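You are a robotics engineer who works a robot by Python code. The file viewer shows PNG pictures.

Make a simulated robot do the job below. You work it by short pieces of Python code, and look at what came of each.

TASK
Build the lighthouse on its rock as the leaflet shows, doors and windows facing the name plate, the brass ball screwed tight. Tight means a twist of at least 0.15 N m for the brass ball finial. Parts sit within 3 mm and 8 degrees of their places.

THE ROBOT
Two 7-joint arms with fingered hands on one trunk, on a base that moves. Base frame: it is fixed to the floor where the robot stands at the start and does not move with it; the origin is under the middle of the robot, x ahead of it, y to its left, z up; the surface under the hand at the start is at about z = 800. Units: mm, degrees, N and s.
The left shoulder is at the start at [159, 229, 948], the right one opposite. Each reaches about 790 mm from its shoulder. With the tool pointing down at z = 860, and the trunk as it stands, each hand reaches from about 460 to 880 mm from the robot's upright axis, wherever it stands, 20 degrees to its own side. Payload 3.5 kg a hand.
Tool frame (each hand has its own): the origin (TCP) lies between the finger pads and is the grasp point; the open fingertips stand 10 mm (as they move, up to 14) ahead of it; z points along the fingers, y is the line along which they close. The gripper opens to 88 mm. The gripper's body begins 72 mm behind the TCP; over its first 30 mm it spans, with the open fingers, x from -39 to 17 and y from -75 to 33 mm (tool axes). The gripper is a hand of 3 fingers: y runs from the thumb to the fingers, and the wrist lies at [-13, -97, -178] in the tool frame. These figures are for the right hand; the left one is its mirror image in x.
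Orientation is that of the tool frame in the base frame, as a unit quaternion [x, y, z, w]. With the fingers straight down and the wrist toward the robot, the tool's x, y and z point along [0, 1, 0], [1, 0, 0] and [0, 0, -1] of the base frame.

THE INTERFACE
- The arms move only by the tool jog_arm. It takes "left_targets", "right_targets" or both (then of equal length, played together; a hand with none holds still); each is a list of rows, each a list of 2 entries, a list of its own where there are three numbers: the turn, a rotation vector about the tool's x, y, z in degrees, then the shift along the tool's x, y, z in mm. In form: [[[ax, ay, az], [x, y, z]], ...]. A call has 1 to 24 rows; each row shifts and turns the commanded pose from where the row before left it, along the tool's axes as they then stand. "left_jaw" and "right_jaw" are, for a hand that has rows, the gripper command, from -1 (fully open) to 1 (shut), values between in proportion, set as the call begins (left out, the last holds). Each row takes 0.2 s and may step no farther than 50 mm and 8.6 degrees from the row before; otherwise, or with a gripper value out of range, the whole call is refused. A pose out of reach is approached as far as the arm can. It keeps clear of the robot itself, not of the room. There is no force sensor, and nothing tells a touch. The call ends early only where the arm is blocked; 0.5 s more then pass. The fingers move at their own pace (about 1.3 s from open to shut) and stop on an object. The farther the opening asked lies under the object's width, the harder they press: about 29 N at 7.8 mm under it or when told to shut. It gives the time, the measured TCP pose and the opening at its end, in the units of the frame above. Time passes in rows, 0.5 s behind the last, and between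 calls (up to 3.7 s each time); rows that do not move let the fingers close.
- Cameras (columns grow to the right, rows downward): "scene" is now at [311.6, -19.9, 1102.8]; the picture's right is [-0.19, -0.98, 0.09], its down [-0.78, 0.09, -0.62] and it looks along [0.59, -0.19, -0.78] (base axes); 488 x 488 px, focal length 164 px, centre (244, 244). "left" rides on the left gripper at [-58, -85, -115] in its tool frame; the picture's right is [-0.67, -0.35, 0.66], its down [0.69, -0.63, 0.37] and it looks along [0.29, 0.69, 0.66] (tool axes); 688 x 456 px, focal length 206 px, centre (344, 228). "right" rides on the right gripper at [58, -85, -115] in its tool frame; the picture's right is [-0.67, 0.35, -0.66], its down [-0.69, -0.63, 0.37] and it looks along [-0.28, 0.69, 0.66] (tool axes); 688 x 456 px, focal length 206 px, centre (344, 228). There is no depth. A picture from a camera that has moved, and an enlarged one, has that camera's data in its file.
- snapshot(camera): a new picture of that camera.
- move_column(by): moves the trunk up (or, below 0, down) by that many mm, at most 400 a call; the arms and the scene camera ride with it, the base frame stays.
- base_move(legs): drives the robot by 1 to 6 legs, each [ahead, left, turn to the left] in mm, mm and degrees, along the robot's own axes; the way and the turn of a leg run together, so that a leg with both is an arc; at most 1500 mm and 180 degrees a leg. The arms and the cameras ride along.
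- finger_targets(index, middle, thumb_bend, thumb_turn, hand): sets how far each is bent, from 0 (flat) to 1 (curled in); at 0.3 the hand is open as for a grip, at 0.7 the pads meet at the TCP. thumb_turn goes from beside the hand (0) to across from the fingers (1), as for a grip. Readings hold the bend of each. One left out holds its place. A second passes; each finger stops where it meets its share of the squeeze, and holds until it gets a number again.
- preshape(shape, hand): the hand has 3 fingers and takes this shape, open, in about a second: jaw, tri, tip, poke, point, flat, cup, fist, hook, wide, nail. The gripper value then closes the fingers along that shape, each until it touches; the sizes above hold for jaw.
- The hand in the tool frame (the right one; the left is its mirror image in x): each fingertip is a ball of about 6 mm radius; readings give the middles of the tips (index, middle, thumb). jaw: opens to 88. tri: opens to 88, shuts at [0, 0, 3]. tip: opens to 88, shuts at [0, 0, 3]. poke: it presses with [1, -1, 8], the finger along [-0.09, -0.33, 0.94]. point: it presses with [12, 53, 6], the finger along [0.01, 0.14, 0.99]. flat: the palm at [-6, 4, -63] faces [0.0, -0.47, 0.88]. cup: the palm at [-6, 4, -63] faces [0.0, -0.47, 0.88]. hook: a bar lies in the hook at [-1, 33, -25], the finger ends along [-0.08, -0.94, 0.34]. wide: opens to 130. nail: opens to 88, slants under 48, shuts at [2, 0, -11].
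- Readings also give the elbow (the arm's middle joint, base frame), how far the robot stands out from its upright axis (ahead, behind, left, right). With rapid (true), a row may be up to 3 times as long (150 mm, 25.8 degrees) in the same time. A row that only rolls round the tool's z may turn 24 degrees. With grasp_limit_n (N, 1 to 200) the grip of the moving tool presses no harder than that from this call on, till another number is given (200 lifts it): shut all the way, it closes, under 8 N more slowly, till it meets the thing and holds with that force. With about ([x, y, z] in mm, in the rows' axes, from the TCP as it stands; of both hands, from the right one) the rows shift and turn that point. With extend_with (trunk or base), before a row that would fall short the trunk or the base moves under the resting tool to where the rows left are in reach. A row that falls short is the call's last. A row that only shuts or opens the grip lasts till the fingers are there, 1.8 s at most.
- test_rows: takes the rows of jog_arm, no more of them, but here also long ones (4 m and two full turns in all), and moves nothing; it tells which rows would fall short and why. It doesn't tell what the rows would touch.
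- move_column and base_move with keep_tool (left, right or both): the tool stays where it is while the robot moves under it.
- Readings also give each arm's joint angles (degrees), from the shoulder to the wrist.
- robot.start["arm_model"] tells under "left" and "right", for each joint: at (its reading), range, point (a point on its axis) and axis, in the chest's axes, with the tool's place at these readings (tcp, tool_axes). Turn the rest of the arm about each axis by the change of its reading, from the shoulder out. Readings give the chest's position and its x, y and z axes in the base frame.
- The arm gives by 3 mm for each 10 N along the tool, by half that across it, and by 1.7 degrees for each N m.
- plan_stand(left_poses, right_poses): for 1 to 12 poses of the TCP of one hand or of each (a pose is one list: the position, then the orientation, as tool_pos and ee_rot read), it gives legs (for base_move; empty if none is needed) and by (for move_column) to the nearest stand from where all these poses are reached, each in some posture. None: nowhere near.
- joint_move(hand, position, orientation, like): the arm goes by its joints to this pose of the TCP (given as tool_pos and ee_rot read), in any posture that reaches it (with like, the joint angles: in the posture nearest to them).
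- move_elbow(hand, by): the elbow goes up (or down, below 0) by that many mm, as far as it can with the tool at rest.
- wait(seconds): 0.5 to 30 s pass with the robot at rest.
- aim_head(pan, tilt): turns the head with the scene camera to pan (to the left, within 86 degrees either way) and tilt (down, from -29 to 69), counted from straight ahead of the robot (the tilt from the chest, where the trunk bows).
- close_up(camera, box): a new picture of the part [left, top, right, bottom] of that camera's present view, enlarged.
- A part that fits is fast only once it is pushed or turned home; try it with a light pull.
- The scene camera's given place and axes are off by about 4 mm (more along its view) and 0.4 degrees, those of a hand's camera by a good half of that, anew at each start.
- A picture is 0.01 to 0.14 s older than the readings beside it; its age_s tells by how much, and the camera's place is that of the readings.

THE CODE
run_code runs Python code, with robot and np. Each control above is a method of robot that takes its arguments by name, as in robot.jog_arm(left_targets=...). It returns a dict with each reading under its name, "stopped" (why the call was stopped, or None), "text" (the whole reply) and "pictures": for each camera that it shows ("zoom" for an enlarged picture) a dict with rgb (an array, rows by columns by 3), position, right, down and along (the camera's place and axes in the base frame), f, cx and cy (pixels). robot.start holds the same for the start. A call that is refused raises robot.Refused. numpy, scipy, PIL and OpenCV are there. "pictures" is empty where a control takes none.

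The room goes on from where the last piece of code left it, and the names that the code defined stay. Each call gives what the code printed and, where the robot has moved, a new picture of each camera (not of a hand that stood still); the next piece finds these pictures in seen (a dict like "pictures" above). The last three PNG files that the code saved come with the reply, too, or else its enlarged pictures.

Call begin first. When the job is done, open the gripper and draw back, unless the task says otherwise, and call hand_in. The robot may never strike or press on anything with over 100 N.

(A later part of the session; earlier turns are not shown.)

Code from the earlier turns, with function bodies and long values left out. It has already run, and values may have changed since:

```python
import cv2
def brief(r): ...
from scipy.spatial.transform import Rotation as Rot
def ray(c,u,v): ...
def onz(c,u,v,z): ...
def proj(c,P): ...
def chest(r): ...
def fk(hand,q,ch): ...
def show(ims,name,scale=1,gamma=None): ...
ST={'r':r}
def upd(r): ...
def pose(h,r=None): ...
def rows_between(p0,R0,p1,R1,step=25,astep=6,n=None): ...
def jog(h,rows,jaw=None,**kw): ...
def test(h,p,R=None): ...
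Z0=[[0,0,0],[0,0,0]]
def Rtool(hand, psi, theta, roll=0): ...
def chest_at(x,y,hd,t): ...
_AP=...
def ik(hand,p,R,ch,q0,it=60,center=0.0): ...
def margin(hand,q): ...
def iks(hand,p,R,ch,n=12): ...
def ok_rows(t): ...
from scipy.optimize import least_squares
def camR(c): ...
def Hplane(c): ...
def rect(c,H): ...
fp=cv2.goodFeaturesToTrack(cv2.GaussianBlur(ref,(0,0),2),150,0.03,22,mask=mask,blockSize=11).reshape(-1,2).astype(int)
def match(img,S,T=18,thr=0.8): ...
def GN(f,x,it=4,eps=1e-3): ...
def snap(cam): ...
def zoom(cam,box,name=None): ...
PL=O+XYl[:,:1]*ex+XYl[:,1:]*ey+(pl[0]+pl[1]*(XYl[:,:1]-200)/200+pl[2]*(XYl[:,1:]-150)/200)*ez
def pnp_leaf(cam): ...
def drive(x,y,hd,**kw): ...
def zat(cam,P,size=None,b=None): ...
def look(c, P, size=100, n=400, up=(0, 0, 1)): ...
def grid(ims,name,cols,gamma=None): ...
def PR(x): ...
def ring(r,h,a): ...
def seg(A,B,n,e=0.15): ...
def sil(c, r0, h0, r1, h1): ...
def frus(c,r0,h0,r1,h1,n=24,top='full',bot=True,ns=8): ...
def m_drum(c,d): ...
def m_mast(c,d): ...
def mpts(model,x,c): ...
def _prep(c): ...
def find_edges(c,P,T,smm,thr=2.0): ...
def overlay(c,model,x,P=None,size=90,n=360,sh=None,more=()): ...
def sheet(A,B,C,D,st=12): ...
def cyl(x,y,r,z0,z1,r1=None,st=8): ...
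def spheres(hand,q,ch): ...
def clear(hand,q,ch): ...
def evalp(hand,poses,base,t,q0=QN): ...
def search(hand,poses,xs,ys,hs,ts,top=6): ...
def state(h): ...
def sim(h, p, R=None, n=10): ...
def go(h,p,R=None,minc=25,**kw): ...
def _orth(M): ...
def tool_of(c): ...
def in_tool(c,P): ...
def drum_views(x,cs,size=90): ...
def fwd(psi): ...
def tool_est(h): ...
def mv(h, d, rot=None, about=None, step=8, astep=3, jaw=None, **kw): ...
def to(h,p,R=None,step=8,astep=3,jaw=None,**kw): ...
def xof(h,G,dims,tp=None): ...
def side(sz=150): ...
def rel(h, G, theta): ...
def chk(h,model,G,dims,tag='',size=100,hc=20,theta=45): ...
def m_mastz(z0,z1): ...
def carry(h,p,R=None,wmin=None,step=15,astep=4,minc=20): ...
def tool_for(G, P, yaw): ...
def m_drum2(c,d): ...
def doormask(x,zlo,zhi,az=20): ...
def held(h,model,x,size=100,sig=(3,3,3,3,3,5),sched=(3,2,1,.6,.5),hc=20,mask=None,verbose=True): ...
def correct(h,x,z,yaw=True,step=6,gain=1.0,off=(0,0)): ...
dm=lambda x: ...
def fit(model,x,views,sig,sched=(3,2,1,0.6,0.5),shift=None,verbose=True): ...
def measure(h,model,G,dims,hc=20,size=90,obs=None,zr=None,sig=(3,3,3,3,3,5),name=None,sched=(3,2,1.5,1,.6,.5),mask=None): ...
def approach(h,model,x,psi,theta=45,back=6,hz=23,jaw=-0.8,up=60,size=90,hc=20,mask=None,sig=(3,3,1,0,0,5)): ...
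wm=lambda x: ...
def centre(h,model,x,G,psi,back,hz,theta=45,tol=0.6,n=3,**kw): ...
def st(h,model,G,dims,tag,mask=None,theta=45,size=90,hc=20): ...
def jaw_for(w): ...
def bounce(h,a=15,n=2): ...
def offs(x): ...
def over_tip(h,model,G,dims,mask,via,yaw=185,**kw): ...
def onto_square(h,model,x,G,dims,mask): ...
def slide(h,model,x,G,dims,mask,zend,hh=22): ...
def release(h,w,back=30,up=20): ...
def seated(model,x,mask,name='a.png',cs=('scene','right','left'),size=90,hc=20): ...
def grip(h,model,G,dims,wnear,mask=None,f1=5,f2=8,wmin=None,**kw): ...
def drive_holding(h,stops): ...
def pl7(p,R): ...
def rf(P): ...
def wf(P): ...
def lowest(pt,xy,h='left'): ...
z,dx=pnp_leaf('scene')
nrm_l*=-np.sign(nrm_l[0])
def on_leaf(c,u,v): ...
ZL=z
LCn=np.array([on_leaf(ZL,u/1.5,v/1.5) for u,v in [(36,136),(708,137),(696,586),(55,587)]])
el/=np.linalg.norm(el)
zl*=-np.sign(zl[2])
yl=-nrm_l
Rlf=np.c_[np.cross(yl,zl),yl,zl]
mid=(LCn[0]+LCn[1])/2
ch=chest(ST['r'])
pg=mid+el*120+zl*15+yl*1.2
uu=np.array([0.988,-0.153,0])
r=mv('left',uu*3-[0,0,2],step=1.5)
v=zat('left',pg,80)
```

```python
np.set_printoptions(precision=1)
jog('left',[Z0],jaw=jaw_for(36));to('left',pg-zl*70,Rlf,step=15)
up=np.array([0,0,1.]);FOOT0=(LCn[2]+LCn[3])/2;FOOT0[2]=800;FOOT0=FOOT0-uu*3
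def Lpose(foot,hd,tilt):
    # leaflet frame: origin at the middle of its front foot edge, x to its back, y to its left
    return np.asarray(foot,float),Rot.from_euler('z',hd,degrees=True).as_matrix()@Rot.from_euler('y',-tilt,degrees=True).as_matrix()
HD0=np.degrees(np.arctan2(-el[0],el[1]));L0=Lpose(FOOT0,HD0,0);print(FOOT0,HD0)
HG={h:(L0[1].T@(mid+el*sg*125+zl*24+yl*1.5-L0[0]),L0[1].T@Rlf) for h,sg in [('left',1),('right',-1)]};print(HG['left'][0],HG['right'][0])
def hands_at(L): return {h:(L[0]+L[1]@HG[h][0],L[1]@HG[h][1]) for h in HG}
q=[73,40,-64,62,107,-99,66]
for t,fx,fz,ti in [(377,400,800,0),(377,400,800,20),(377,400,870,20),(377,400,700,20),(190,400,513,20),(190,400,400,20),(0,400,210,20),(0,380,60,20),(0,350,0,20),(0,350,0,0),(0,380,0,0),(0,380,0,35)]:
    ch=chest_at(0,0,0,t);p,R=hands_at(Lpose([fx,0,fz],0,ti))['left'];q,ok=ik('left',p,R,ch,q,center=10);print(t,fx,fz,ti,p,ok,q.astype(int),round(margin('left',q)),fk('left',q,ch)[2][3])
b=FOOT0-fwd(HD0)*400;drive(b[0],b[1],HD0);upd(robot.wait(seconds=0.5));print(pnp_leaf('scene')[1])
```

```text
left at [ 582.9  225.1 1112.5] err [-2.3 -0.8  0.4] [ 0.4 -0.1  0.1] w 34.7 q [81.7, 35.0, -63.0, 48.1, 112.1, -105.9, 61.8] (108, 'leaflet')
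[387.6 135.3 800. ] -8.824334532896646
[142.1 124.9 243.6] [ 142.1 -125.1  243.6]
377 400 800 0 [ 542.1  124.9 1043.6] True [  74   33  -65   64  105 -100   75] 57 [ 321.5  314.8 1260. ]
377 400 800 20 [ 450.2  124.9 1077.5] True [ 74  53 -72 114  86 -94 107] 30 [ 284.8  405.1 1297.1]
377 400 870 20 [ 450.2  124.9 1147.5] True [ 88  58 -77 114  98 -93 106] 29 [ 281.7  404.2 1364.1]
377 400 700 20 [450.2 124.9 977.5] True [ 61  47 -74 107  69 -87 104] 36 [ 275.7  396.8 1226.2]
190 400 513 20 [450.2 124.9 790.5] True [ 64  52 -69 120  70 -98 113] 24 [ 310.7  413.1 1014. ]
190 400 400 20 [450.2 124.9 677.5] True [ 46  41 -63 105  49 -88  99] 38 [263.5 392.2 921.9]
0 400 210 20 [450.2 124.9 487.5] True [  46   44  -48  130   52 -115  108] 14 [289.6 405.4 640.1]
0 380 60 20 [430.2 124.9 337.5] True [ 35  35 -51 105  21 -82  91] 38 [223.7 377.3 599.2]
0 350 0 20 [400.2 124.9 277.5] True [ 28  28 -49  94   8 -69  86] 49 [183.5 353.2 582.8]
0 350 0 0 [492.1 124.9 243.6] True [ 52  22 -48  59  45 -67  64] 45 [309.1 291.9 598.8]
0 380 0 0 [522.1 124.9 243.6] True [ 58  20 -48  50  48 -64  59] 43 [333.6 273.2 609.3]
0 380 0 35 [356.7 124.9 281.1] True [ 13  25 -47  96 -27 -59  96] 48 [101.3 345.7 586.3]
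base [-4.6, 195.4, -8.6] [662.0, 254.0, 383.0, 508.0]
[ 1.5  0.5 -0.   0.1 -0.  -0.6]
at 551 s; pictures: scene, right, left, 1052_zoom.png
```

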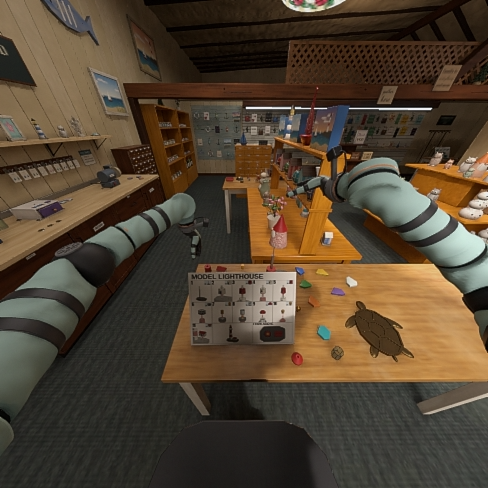

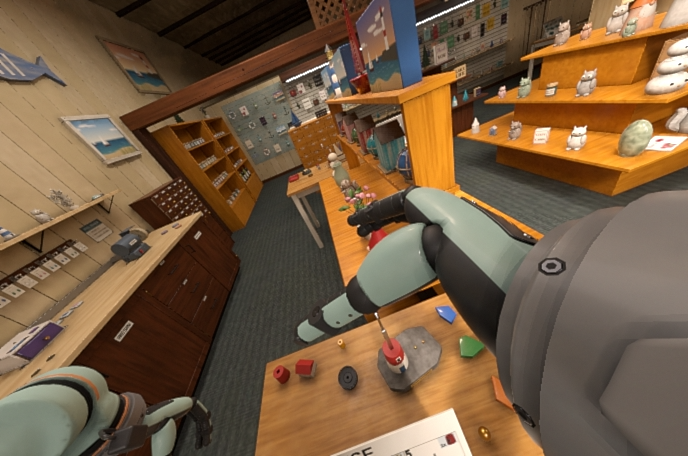

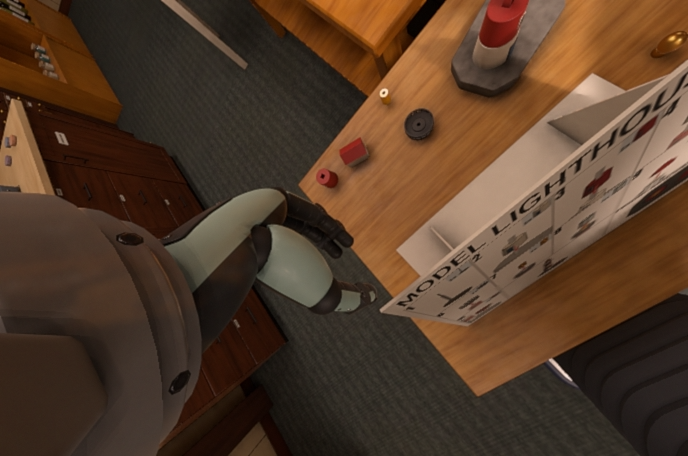

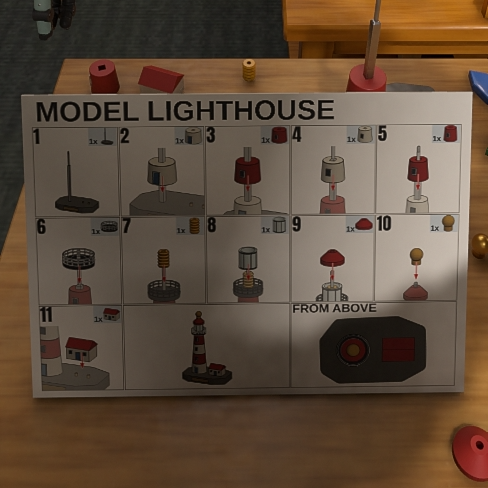

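```python
def leaf_pose(cam,Lg,S=25):
    Rg=Lg[1]@L0[1].T;tg=Lg[0]-Rg@L0[0]
    b=snap(cam);uv=proj(b,LCn@Rg.T+tg);H,W=b['rgb'].shape[:2]
    lo=np.clip(uv.min(0)-8,0,[W,H]);hi=np.clip(uv.max(0)+8,0,[W,H]);za=zoom(cam,[*lo,*hi]);ST['lz']=za
    z=dict(za,position=Rg.T@(za['position']-tg),right=Rg.T@za['right'],down=Rg.T@za['down'],along=Rg.T@za['along'])
    H=Hplane(z);m=match(rect(z,H),S,thr=0.65)
    G_,inl=cv2.findHomography(fp[m[:,0].astype(int)].astype(float),m[:,1:],cv2.RANSAC,2.5)
    H=H@G_;m=match(rect(z,H),4,thr=0.85)
    G_,inl=cv2.findHomography(fp[m[:,0].astype(int)].astype(float),m[:,1:],cv2.RANSAC,1.0);m=m[inl.ravel()>0]
    uv=cv2.perspectiveTransform(m[None,:,1:],H)[0]+.5;k=m[:,0].astype(int)
    def f(x):
        R=Rot.from_rotvec(np.radians(x[3:])).as_matrix()@camR(z);Q=(PL[k]-z['position']-x[:3])@R
        return (Q[:,:2]/Q[:,2:]*z['f']+[z['cx'],z['cy']]-uv).ravel()
    x,e,_=GN(f,np.zeros(6),5)
    Ro=Rot.from_rotvec(np.radians(x[3:])).as_matrix()@camR(z);R=camR(za)@Ro.T;t=za['position']-R@(z['position']+x[:3])
    L=(R@L0[0]+t,R@L0[1]);a=Rot.from_matrix(L[1]).as_euler('ZYX',degrees=True)
    print('leaflet foot',L[0],'heading %.1f tilt %.1f roll %.1f'%(a[0],-a[1],a[2]),'n',len(k),'rms %.2f'%np.sqrt((e**2).mean()));return L
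def grips_in(L):
    return {h:np.round(L[1].T@(tool_est(h)[0]-L[0])-HG[h][0],1).tolist() for h in HG}
def jog2(rl,rr,**kw):
    for i in range(0,len(rl),24):
        r=upd(robot.jog_arm(left_targets=rl[i:i+24],right_targets=rr[i:i+24],**kw))
        if r['stopped']: raise RuntimeError('stopped')
    return r
def Lrows(a,b,n):
    # a,b: (foot, heading, tilt); smooth start and end
    rows={h:[] for h in HG};ts=0.5-0.5*np.cos(np.linspace(0,np.pi,n+1))
    Hs=[hands_at(Lpose(np.array(a[0])+(np.array(b[0])-np.array(a[0]))*t,a[1]+(b[1]-a[1])*t,a[2]+(b[2]-a[2])*t)) for t in ts]
    for h in HG:
        for A,B in zip(Hs[:-1],Hs[1:]): rows[h]+=rows_between(*A[h],*B[h],n=1)
    return rows['left'],rows['right']
def Lmove(a,b,n):
    rl,rr=Lrows(a,b,n);t=robot.test_rows(left_targets=rl[:24],right_targets=rr[:24])
    if not ok_rows(t) or 'short' in t['text']: raise RuntimeError(t['text'][:500])
    r=jog2(rl,rr);print('hands',r['left_tool_pos'],r['right_tool_pos'],'elbows',r['left_elbow'],r['right_elbow']);return b
def take_leaflet(L,far=70):
    Hn=hands_at(L)
    for h in Hn: p,R=Hn[h];to(h,p-R[:,2]*45,R,step=15,jaw=jaw_for(36))
    for h in Hn: p,R=Hn[h];to(h,p,R)
    r=jog2([Z0],[Z0],left_jaw=1,right_jaw=1,grasp_limit_n=25);r=jog2([Z0]*2,[Z0]*2);print(r['left_fingertips'],r['right_fingertips'])
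L=leaf_pose('scene',L0);Hn=hands_at(L)
p,R=Hn['right'];go('right',p-R[:,2]*110+[-30,0,0],R,jaw=jaw_for(36),step=20)
take_leaflet(L)
L=leaf_pose('scene',L);print(grips_in(L))
hdL=Rot.from_matrix(L[1]).as_euler('ZYX',degrees=True)[0]
LS=Lmove((L[0],hdL,0),(L[0],hdL,20),14)
L=leaf_pose('scene',Lpose(*LS));print(grips_in(L))
```

```text
leaflet foot [386.3 136.9 800.1] heading -8.3 tilt -0.0 roll -0.1 n 149 rms 0.07
right at [ 536.3  -11.3 1139.1] err [2.7 3.6 0. ] rot err [-0.3  0.3  0.3] w 34.6 q [82.7, 32.1, -59.0, 57.4, 113.7, -114.2, 76.3] elbow [277.8, -145.6, 1308.5]
   clearance (129, 'leaflet')
left at [ 566.2  236.3 1083. ] err [-1.1 -0.8  0.5] [ 0.  -0.2  0. ] w 34.7 q [78.8, 34.7, -65.7, 62.3, 110.1, -103.4, 75.1] (73, 'leaflet')
right at [ 531.5   -9.7 1082.5] err [ 0.2  0.6 -0.3] [ 0.2 -0.3  0. ] w 34.6 q [76.8, 31.5, -59.6, 60.1, 106.7, -107.1, 74.3] (73, 'leaflet')
left at [ 544.5  240.6 1043.9] err [-0.5  0.3  0.4] [ 0.  -0.   0.1] w 34.7 q [74.0, 36.5, -66.9, 69.6, 105.8, -99.3, 77.8] (32, 'leaflet')
right at [ 509.9   -7.1 1044.1] err [ 0.9 -0.   0.2] [-0.1  0.3  0.1] w 34.6 q [72.0, 33.1, -61.2, 66.9, 103.4, -104.2, 77.2] (33, 'leaflet')
[[-5.4, 4.3, 3.0], [7.2, 4.2, 3.7], [-1.2, -4.8, 2.1]] [[5.7, 2.2, 4.2], [-6.5, 3.8, 3.5], [0.4, -5.6, 2.0]]
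leaflet foot [385.1 136.  800.3] heading -8.4 tilt 0.0 roll 0.0 n 147 rms 0.07
{'left': [0.6, 2.2, -0.2], 'right': [1.6, 2.2, -1.5]}
hands [454.1, 252.2, 1077.6] [419.4, 7.2, 1078.6] elbows [334.7, 556.1, 1288.0] [210.4, -249.9, 1268.2]
leaflet foot [369.4 138.9 804.3] heading -8.5 tilt 16.8 roll -0.1 n 143 rms 0.07
{'left': [-0.0, 0.3, -1.0], 'right': [1.7, 1.7, -1.5]}
at 566 s; pictures: scene, right, left, 1055_zoom.png, 1073_zoom.png, 1079_zoom.png
```

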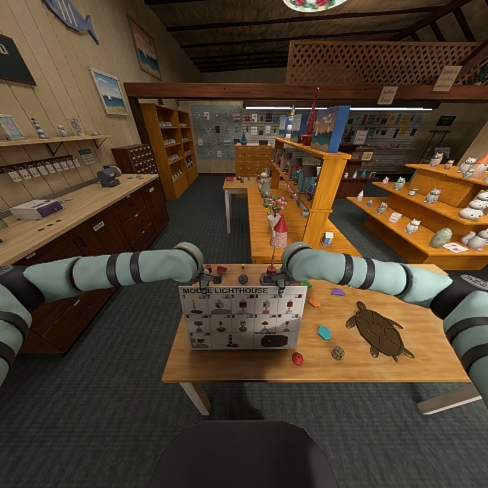

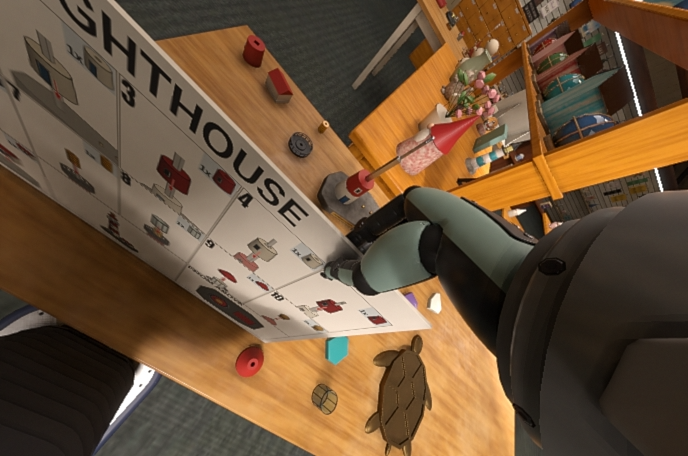

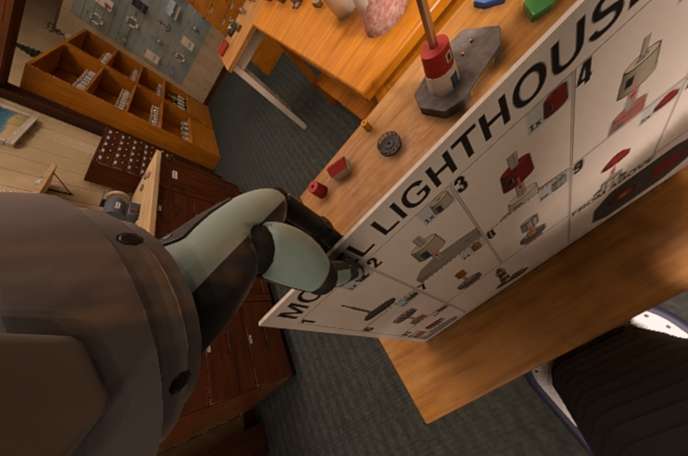

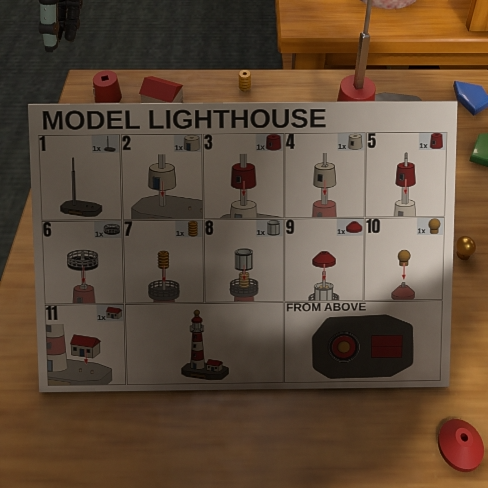

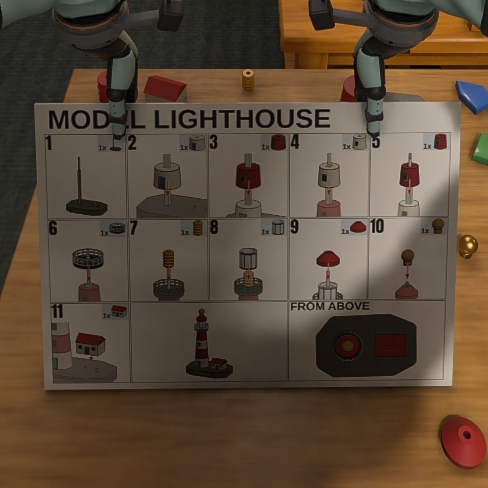

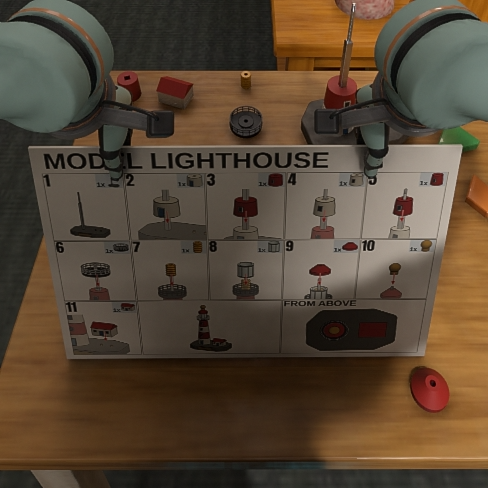

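```python
LS=Lmove(LS,(L[0],hdL,16.8),3)
LS=Lmove(LS,(LS[0]+[0,0,25],hdL,16.8),6)
L=leaf_pose('scene',Lpose(*LS));print(grips_in(L),ST['r']['time'])
upd(robot.wait(seconds=20))
L=leaf_pose('scene',Lpose(*LS));print(grips_in(L),ST['r']['time'])
show([ST['lz']],'a.png',scale=0.6)
```

```text
hands [454.7, 254.2, 1078.1] [416.7, 7.4, 1080.8] elbows [339.1, 557.3, 1287.7] [212.9, -244.0, 1270.5]
hands [454.1, 254.4, 1103.5] [418.3, 7.6, 1103.0] elbows [341.1, 554.8, 1310.8] [217.9, -243.8, 1283.6]
leaflet foot [358.6 140.8 832.6] heading -8.4 tilt 14.5 roll -0.1 n 146 rms 0.08
{'left': [0.2, 1.3, -0.1], 'right': [1.2, 1.5, -1.8]} 568.3
leaflet foot [358.4 141.1 832.6] heading -8.6 tilt 14.4 roll -0.0 n 145 rms 0.06
{'left': [0.8, 2.2, -0.8], 'right': [1.0, 0.5, -2.1]} 588.3
at 588 s; pictures: scene, right, left, a.png
```

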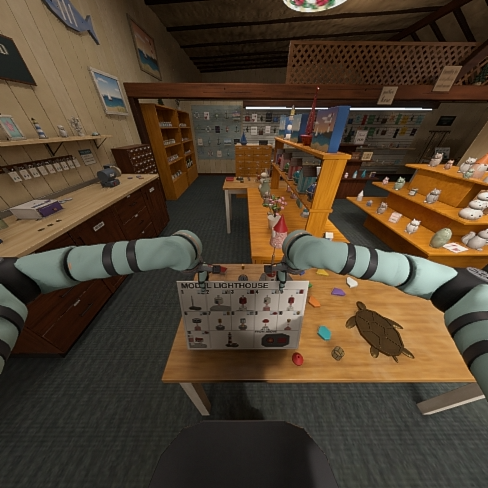

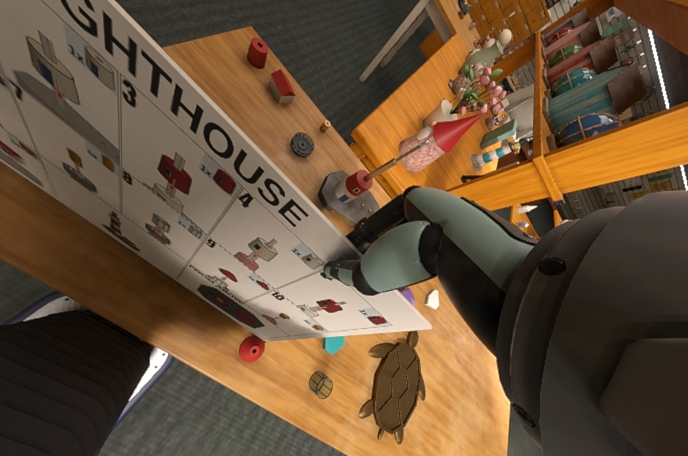

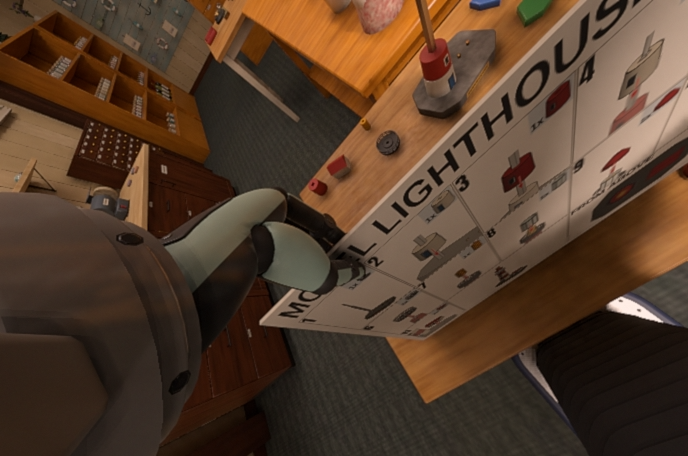

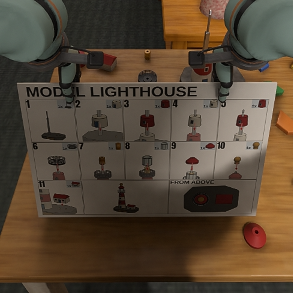

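```python
LS=Lmove(LS,(LS[0]+[0,0,45],hdL,16.8),8)
def keepL(fn):
    # run a base or trunk move and carry the leaflet's model pose along with the hands
    global LS
    a=(pose('left')[0]+pose('right')[0])/2;h0=ST['r']['robot x, y, heading'][2];f=rf(LS[0]);t0=ST['r']['trunk travel left (down, up)'][0]
    r=fn();h1=ST['r']['robot x, y, heading'][2];t1=ST['r']['trunk travel left (down, up)'][0]
    hdn=LS[1]+h1-h0;m=(tool_est('left')[0]+tool_est('right')[0])/2;Hn=hands_at(Lpose([0,0,0],hdn,LS[2]))
    LS=(m-(Hn['left'][0]+Hn['right'][0])/2,hdn,LS[2]);print('model',LS,'robot frame',rf(LS[0]),'spacing',np.linalg.norm(tool_est('left')[0]-tool_est('right')[0]))
keepL(lambda:drive(-376,250,-8.6))
L=leaf_pose('scene',Lpose(*LS));print(grips_in(L))
keepL(lambda:drive(-376,574,-15))
upd(robot.aim_head(pan=0,tilt=45));upd(robot.wait(seconds=1))
L=leaf_pose('scene',Lpose(*LS));print(grips_in(L))
vs=[zat(c,[224,495,20],120) for c in ['scene','left','right']];show([look(v,[224,495,20],160,300) for v in vs],'a.png',gamma=0.7)
```

```text
hands [454.4, 255.1, 1147.2] [420.2, 6.5, 1148.4] elbows [337.4, 554.9, 1337.4] [220.3, -244.8, 1313.5]
base [-381.5, 252.8, -8.5] [497.0, 256.0, 469.0, 463.0]
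model (array([ -7.8, 202. , 874.5]), np.float64(-8.172759025869038), 16.8) robot frame [377.1   5.  874.5] spacing 250.36915398244813
leaflet foot [-24.9 202.2 879.9] heading -7.8 tilt 13.7 roll 0.1 n 146 rms 0.07
{'left': [0.7, 2.2, -1.6], 'right': [3.0, 1.8, -2.3]}
base [-377.8, 569.0, -14.9] [499.0, 259.0, 469.0, 464.0]
model (array([-10.8, 478.1, 873.7]), np.float64(-14.57275902586904), 16.8) robot frame [378.1   6.5 873.7] spacing 250.4985318209186
leaflet foot [-23.8 480.7 878.2] heading -14.1 tilt 14.2 roll 0.1 n 144 rms 0.07
{'left': [1.1, 0.9, -1.9], 'right': [1.1, 1.2, -0.6]}
at 598 s; pictures: scene, right, left, a.png
```

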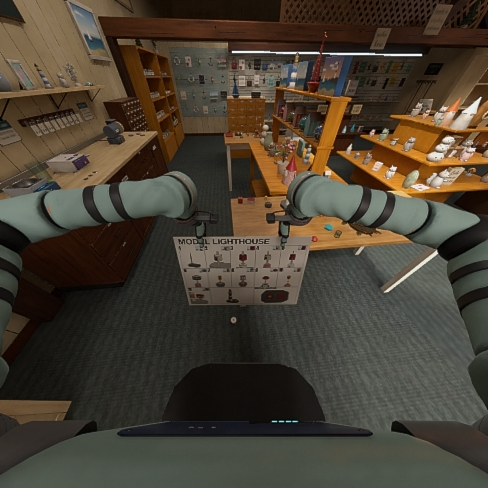

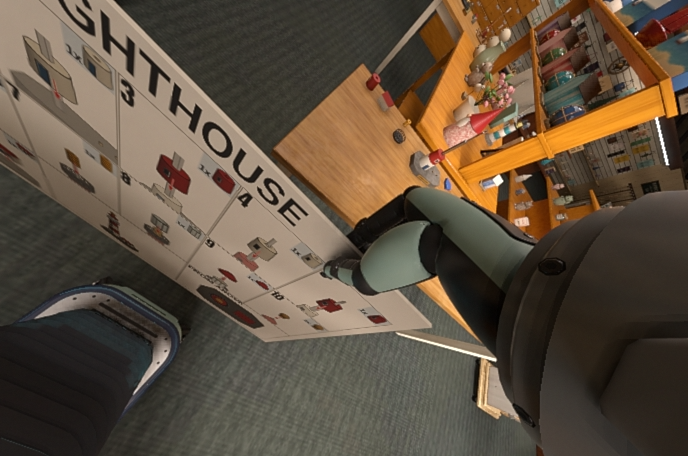

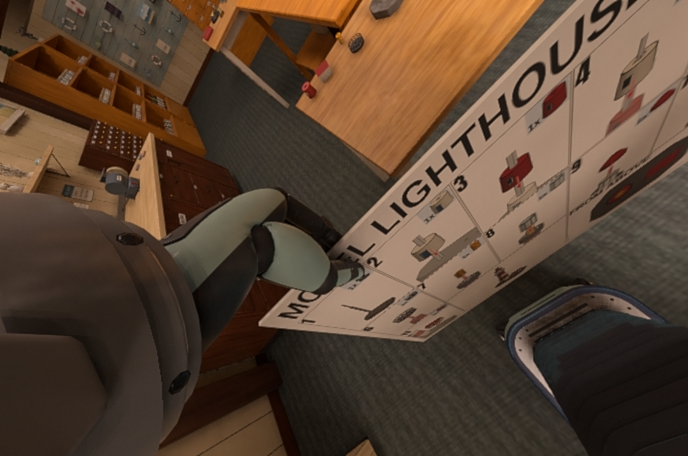

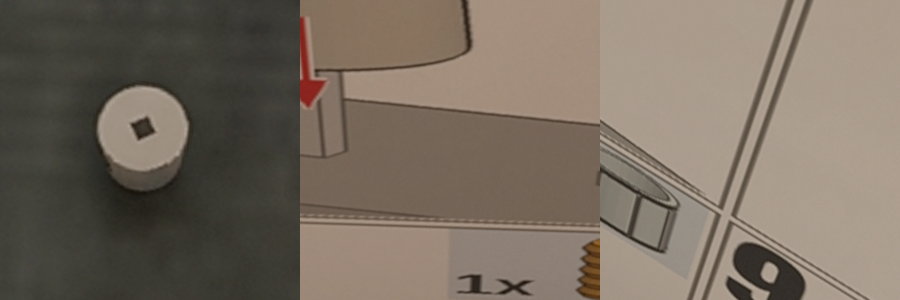

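```python
D=onz(look(vs[0],[224,495,20],160,300),143,128,41.3);print('drum',D,rf(D))
LS=Lmove(LS,(LS[0]+[0,0,-170]+fwd(LS[1])*15,LS[1],16.8),20)
keepL(lambda:upd(robot.move_column(by=-187)))
LS=Lmove(LS,(LS[0]+[0,0,-150],LS[1],16.8),18)
keepL(lambda:upd(robot.move_column(by=ST['r']['trunk travel left (down, up)'][0])))
print(ST['r']['left_joint angles'],ST['r']['right_joint angles'])
F=LS[0].copy();F[2]=50;F-=fwd(LS[1])*25
LS=Lmove(LS,(F,LS[1],16.8),16)
upd(robot.aim_head(pan=0,tilt=58));upd(robot.wait(seconds=1))
L=leaf_pose('left',Lpose(*LS));L=leaf_pose('right',L);print(grips_in(L));print('drum in leaflet axes',(D-L[0])@fwd(LS[1]),(D-L[0])@fwd(LS[1]+90))
show([snap('scene')],'a.png',scale=1,gamma=0.7)
```

```text
drum [229.2 498.2  41.3] [604.8  87.6  41.3]
hands [96.0, 579.8, 978.2] [38.0, 335.5, 977.4] elbows [-12.4, 880.3, 1231.2] [-208.6, 126.7, 1205.1]
model (array([  3.4, 475.6, 519. ]), np.float64(-14.572759025869038), 16.8) robot frame [392.4   7.8 519. ] spacing 251.18060564719053
hands [98.5, 580.6, 641.9] [36.3, 336.4, 641.8] elbows [-10.7, 869.7, 934.6] [-207.0, 134.3, 926.3]
model (array([  2.7, 475.2, 179.7]), np.float64(-14.572759025869038), 16.8) robot frame [391.9   7.2 179.7] spacing 253.0646551375423
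[36.5, 34.3, -36.4, 124.0, 45.8, -112.7, 92.2] [35.6, 30.1, -34.3, 122.9, 44.0, -113.7, 87.8]
hands [72.1, 586.8, 321.8] [13.3, 341.7, 323.4] elbows [-70.9, 873.7, 593.5] [-262.2, 166.4, 589.4]
Traceback (most recent call last):
  File "code79", line 10, in <module>
    L=leaf_pose('left',Lpose(*LS));L=leaf_pose('right',L);print(grips_in(L));print('drum in leaflet axes',(D-L[0])@fwd(LS[1]),(D-L[0])@fwd(LS[1]+90))
  File "code76", line 9, in leaf_pose
    G_,inl=cv2.findHomography(fp[m[:,0].astype(int)].astype(float),m[:,1:],cv2.RANSAC,1.0);m=m[inl.ravel()>0]
                                 ~^^^^^
IndexError: too many indices for array: array is 1-dimensional, but 2 were indexed
at 618 s; pictures: scene, right, left, 1145_zoom.png
```

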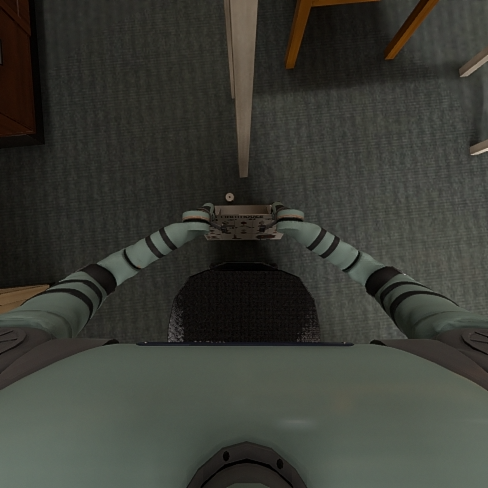

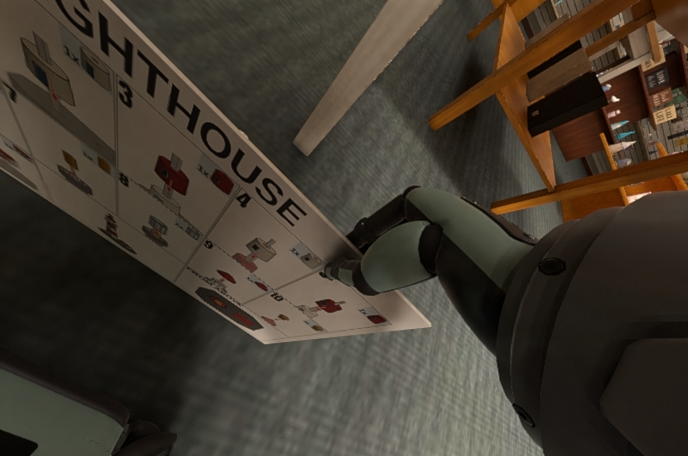

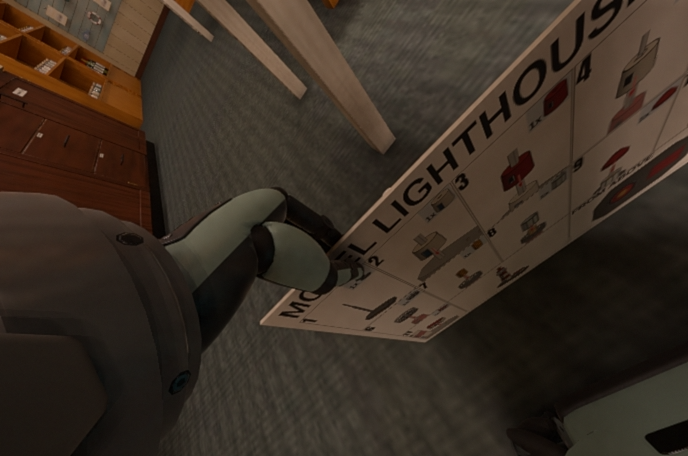

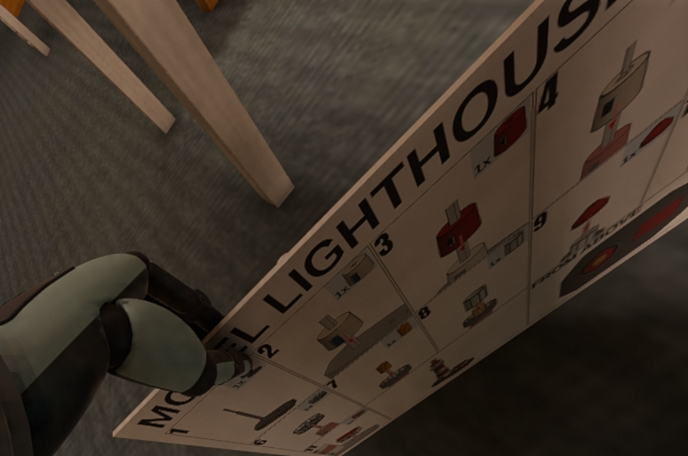

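```python
uL=fwd(LS[1]);vL=fwd(LS[1]+90)
F=LS[0]+uL*((D-LS[0])@uL-232);F[2]=10
LS=Lmove(LS,(F,LS[1],11),10)
F=F.copy();F[2]=0.5;LS=Lmove(LS,(F,LS[1],9),6)
LS=Lmove(LS,(F,LS[1],0),12)
upd(robot.wait(seconds=0.5))
try: L=leaf_pose('scene',Lpose(*LS));print(grips_in(L))
except Exception as e: print('no match',e)
v=zat('scene',F+uL*150+[0,0,60],520);show([look(v,F+uL*150+[0,0,60],520,600,up=uL)],'a.png',gamma=0.7)
```

```text
hands [105.2, 578.1, 275.5] [45.8, 332.7, 274.2] elbows [-44.2, 835.9, 594.5] [-214.8, 184.9, 584.6]
hands [114.5, 575.3, 260.3] [55.2, 330.9, 261.3] elbows [-34.7, 821.7, 592.2] [-200.8, 191.4, 588.8]
hands [152.1, 566.3, 243.6] [92.5, 320.7, 243.8] elbows [8.1, 765.7, 606.5] [-134.2, 220.7, 602.8]
leaflet foot [-18.8 476.    1.7] heading -14.0 tilt -0.3 roll -0.0 n 136 rms 0.07
{'left': [0.6, 4.0, -1.2], 'right': [1.7, 1.3, -1.8]}
at 625 s; pictures: scene, right, left, a.png
```

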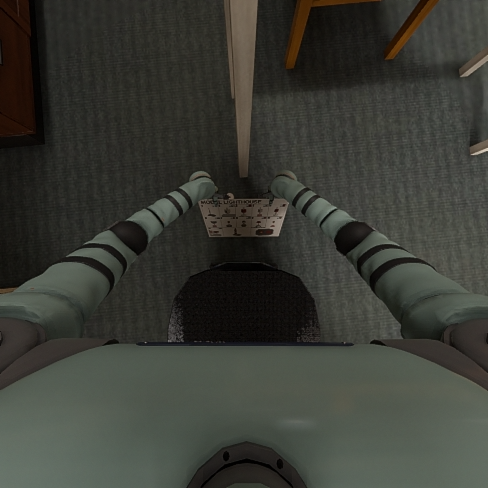

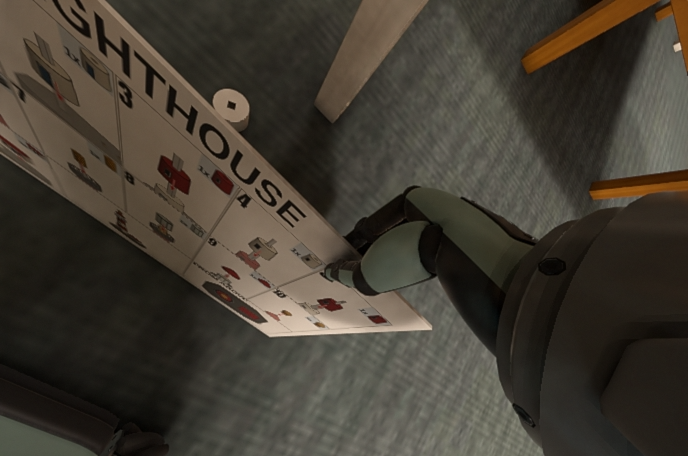

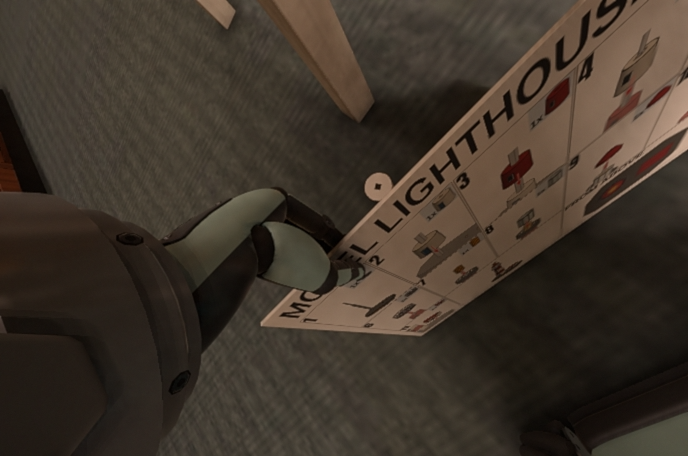

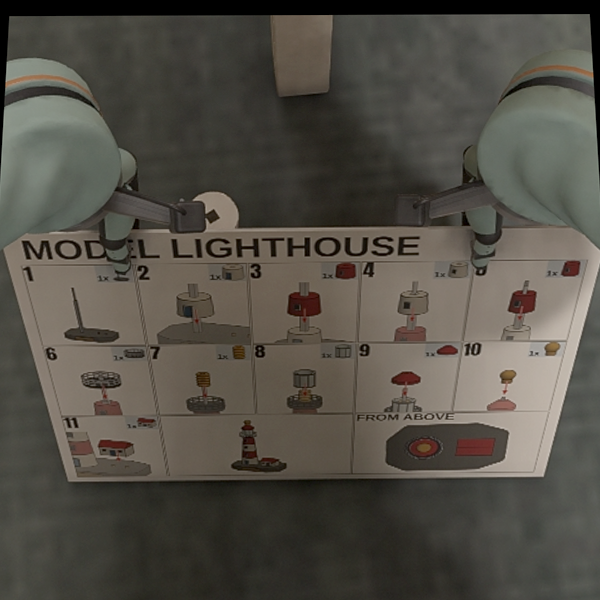

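```python
LF=L
jog2([Z0],[Z0],left_jaw=jaw_for(40),right_jaw=jaw_for(40))
jog2([[[0,0,0],[0,0,-12]]]*5,[[[0,0,0],[0,0,-12]]]*5)
LF=leaf_pose('scene',LF);hdF=Rot.from_matrix(LF[1]).as_euler('ZYX',degrees=True)[0];uL=fwd(hdF);vL=fwd(hdF+90)
vs=[zat(c,D-[0,0,20],100) for c in ['left','right']]
def m_drum_ud(c,d):
    rb,rt,h,a=d[:4];return m_drum2(c,[rt,rb,h,a])
dW=np.array([23.55,20.78,40.8,10.58])
xd=fit(m_drum_ud,[D[0],D[1],0,0,0,15,*dW],vs,[3,3,1,0,0,30,0,0,0,0],(4,3,2,1,.6),shift=.65);D=xd[:3].copy()
print('drum in leaflet axes',(D-LF[0])@uL,(D-LF[0])@vL)
show([overlay(v,m_drum_ud,xd,size=130,n=350) for v in vs],'a.png',gamma=0.7)
TIP=np.array([-9,76,-6.]);WR=np.array([-12.7,-97,-178.])
def Rpush(lean):
    d=(TIP-WR)/np.linalg.norm(TIP-WR);xx=np.array([1,0,0.]);xx=xx-d*(xx@d);xx/=np.linalg.norm(xx)
    dw=-up*np.cos(np.radians(lean))-uL*np.sin(np.radians(lean));xw=uL-dw*(uL@dw);xw/=np.linalg.norm(xw)
    return np.c_[xw,np.cross(dw,xw),dw]@np.c_[xx,np.cross(d,xx),d].T
b=D-220*fwd(-60)+315*fwd(30);print(b);ch=chest_at(b[0],b[1],-60,0)
for du,lean,z in [(38,0,33),(38,0,37),(0,3,35),(-30,5,35),(-55,10,37),(-55,10,42)]:
    R=Rpush(lean);p=D+uL*du+[0,0,z]-R@TIP;q,ok=ik('right',p,R,ch,[35,12,-60,25,0,0,0],it=150);pp,RR,pts=fk('right',q,ch)
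    print(du,lean,z,ok,q.astype(int),'tip z',(pp+RR@TIP)[2].round(1),'wrist u',((pts[5]-LF[0])@uL).round(),'elbow',pts[3],clear('right',q,ch))
```

```text
leaflet foot [-18.9 475.9   0.6] heading -14.0 tilt 0.0 roll -0.0 n 140 rms 0.08
[227.19, 498.07, 0.86, 0.0, 0.0, 18.32, 23.55, 20.78, 40.8, 10.58] sd [0.46, 0.46, 0.48, 0.71] inl [120, 120] of 120 rms 0.07
drum in leaflet axes 233.40346657977327 80.99495959800262
[390.  846.1   0.9]
38 0 33 False [ 34  11 -30  11  64 -22  32] tip z 36.2 wrist u 271.0 elbow [266.  534.3 563.7] (83, 'table')
38 0 37 True [ 30  12 -23  19  51 -26  40] tip z 38.0 wrist u 272.0 elbow [246.1 544.  563.1] (89, 'table')
0 3 35 True [ 31  11 -15  10  50 -24  30] tip z 36.4 wrist u 246.0 elbow [253.1 537.  563.7] (86, 'table')
-30 5 35 True [ 30  12 -12  10  48 -24  30] tip z 37.5 wrist u 225.0 elbow [242.3 540.1 563.9] (89, 'table')
-55 10 37 False [ 29  11   0  10  28 -27  39] tip z 40.4 wrist u 221.0 elbow [240.2 540.8 564. ] (89, 'table')
-55 10 42 True [ 24  11   0  20  26 -33  44] tip z 42.9 wrist u 221.0 elbow [223.2 560.4 563.9] (94, 'table')
at 629 s; pictures: scene, right, left, a.png
```

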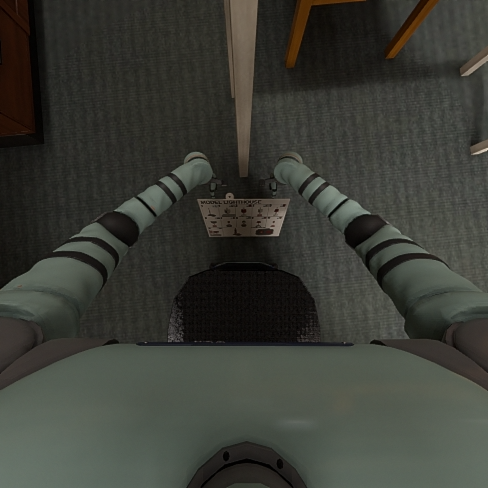

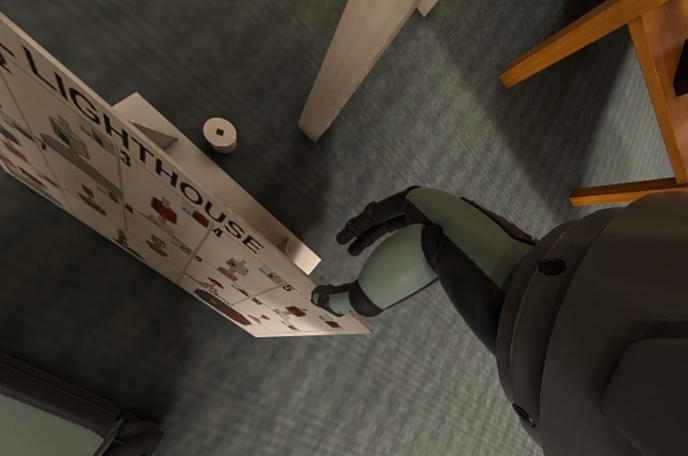

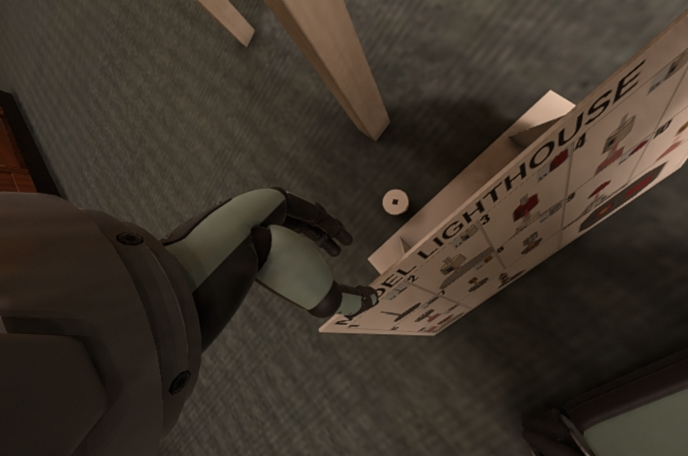

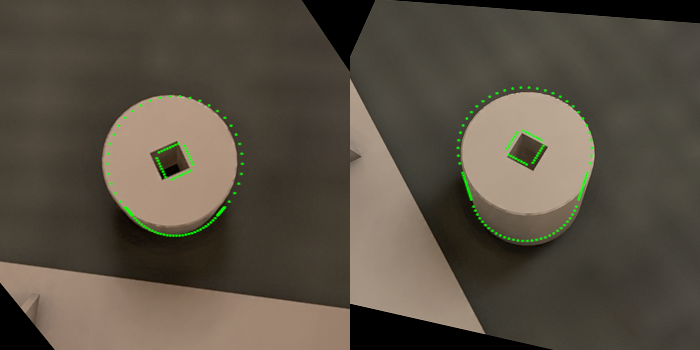

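```python
jog2(*[[[[0,0,0],(pose(h)[1].T@(up*10-uL*6)).tolist()]]*8 for h in ('left','right')])
hd=ST['r']['robot x, y, heading'][2]
Rp0=Rot.from_euler('z',hd+62,degrees=True).as_matrix()@Rpush(0)
for h,p,R in [('right',wf([300,-330,400]),Rp0@Rot.from_rotvec([-0.25,0,0]).as_matrix()),('left',wf([400,200,400]),Rtool('left',hd-100,80))]:
    print(sim(h,p,R),test(h,p,R)['text'][:150]);go(h,p,R,step=20,jaw=-1)
drive(-378,1060,-15);drive(400,1060,-62)
upd(robot.aim_head(pan=-50,tilt=50));print(ST['r']['left_elbow'],ST['r']['right_elbow'],pose('left')[0],pose('right')[0])
```

```text
((270, 'table'), 18, [-4, 57, -12, 126, 53, -84, 106]) every row is in reach
right fingertips at the last pose, as now bent (base frame): [[-159.0, 159.0, 384.0], [-171.0, 152.0, 386.0], [-187.0, 193.0, 41
right at [-174.3  172.2  402.6] err [-1.6 -0.8  2.6] rot err [-0.1  0.2  0.2] w 82.2 q [-5.4, 58.5, -12.2, 127.7, 53.7, -84.6, 106.9] elbow [-427.7, 70.2, 722.6]
   clearance (431, 'table')
((278, 'table'), 20, [15, 55, -38, 123, 12, -52, 77]) every row is in reach
left fingertips at the last pose, as now bent (base frame): [[82.0, 645.0, 397.0], [89.0, 658.0, 395.0], [37.0, 672.0, 398.0]]
left at [ 60.9 660.8 398.9] err [ 0.7  1.4 -1.1] rot err [-0.  -0.2  0.1] w 86.8 q [15.2, 55.8, -38.2, 124.5, 12.1, -52.9, 78.4] elbow [-111.6, 993.4, 672.4]
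   clearance (444, 'table')
base [-381.6, 1062.0, -14.1] [469.0, 252.0, 549.0, 573.0]
STOPPED: stopped in leg 1: the robot was blocked (the scanner: something stands in an arm's way); the commanded pose is now the measured one
base [-342.2, 1061.1, -14.1] [468.0, 253.0, 550.0, 573.0]
[-79.6, 1488.6, 672.9] [-386.0, 564.1, 718.5] [  94.3 1156.   398.9] [-132.8  665.2  402.6]
at 645 s; pictures: scene, right, left
```

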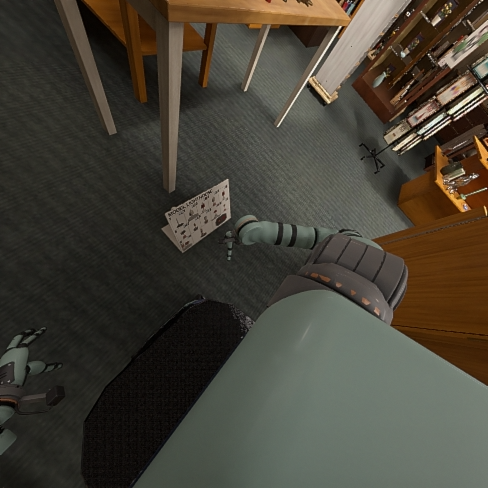

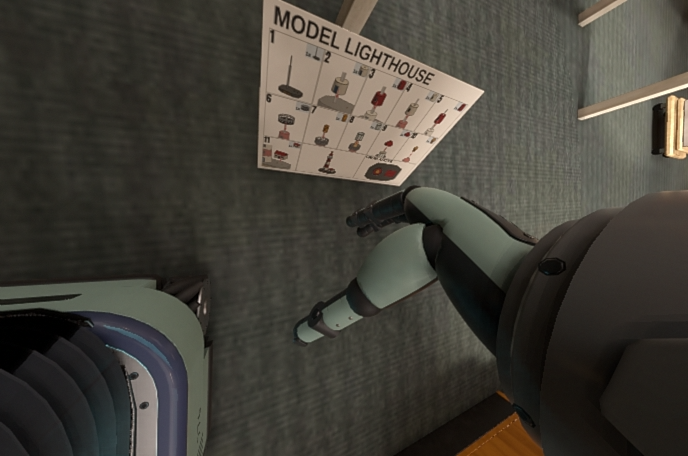

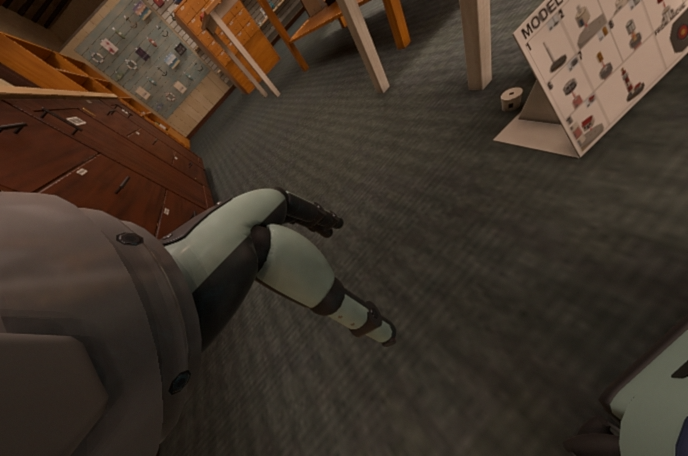

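```python
drive(-342,1000,-62)
r=drive(420,1000,-62)
if not r['stopped']:
    upd(robot.aim_head(pan=-45,tilt=55));print(ST['r']['left_elbow'],ST['r']['right_elbow'],pose('left')[0],pose('right')[0])
    for hdg,fx,fy in [(-62,215,-310),(-62,190,-320),(-70,200,-300),(-55,200,-335)]:
        b=D-fx*fwd(hdg)-fy*fwd(hdg+90);ch=chest_at(b[0],b[1],hdg,0);C=LF[0]+uL*194+vL*210;Cr=Rot.from_euler('z',-hdg,degrees=True).apply(C-b)
        out=[]
        for du,lean in [(36,-2),(0,0),(-30,3),(-50,7)]:
            R=Rpush(lean);p=D+uL*du+[0,0,25]-R@TIP;p[2]=25-(R@TIP)[2]
            def f(q):
                pp,RR,_=fk('right',q,ch);return np.r_[(pp-p)*[3,3,1],300*Rot.from_matrix(RR@R.T).as_rotvec()]
            s_=least_squares(f,[35,12,-70,15,60,-15,30],bounds=_AP['right'][3].T);pp,RR,pts=fk('right',s_.x,ch);out.append(round((pp+RR@TIP)[2],1))
        cam=Rot.from_euler('z',-hdg,degrees=True).apply(D+uL*36+[0,0,35]+Rpush(-2)@(np.array([62,-90,-120])-TIP)-b)
        print(hdg,b,'corner',Cr,'tip z',out,'camera',cam,s_.x.astype(int))
```

```text
base [-344.5, 1004.1, -62.2] [468.0, 253.0, 550.0, 573.0]
base [428.4, 996.1, -61.9] [469.0, 255.0, 551.0, 572.0]
[917.9, 1083.0, 672.6] [26.5, 688.4, 720.0] [788.1 729.1 400.3] [271.5 571.2 402.6]
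-62 [400.  833.4   0.9] corner [  92.8 -253.    -0.3] tip z [np.float64(34.8), np.float64(35.0), np.float64(36.2), np.float64(37.8)] camera [ 257.  -209.2  234.5] [ 33  16 -87  11 108 -15  38]
-62 [420.5 816.1   0.9] corner [  67.8 -263.    -0.3] tip z [np.float64(33.5), np.float64(34.8), np.float64(36.7), np.float64(38.5)] camera [ 232.  -219.2  234.5] [ 31  17 -87  11 113 -13  32]
-70 [440.7 788.6   0.9] corner [  71.  -260.6   -0.3] tip z [np.float64(32.2), np.float64(32.9), np.float64(34.5), np.float64(36.2)] camera [ 227.6 -194.3  234.5] [ 32  15 -88  11  98 -13  40]
-55 [386.9 854.    0.9] corner [  85.6 -263.5   -0.3] tip z [np.float64(36.4), np.float64(37.4), np.float64(39.1), np.float64(40.8)] camera [ 254.  -240.   234.5] [ 31  18 -87  11 123 -14  29]
at 653 s; pictures: scene, right, left
```

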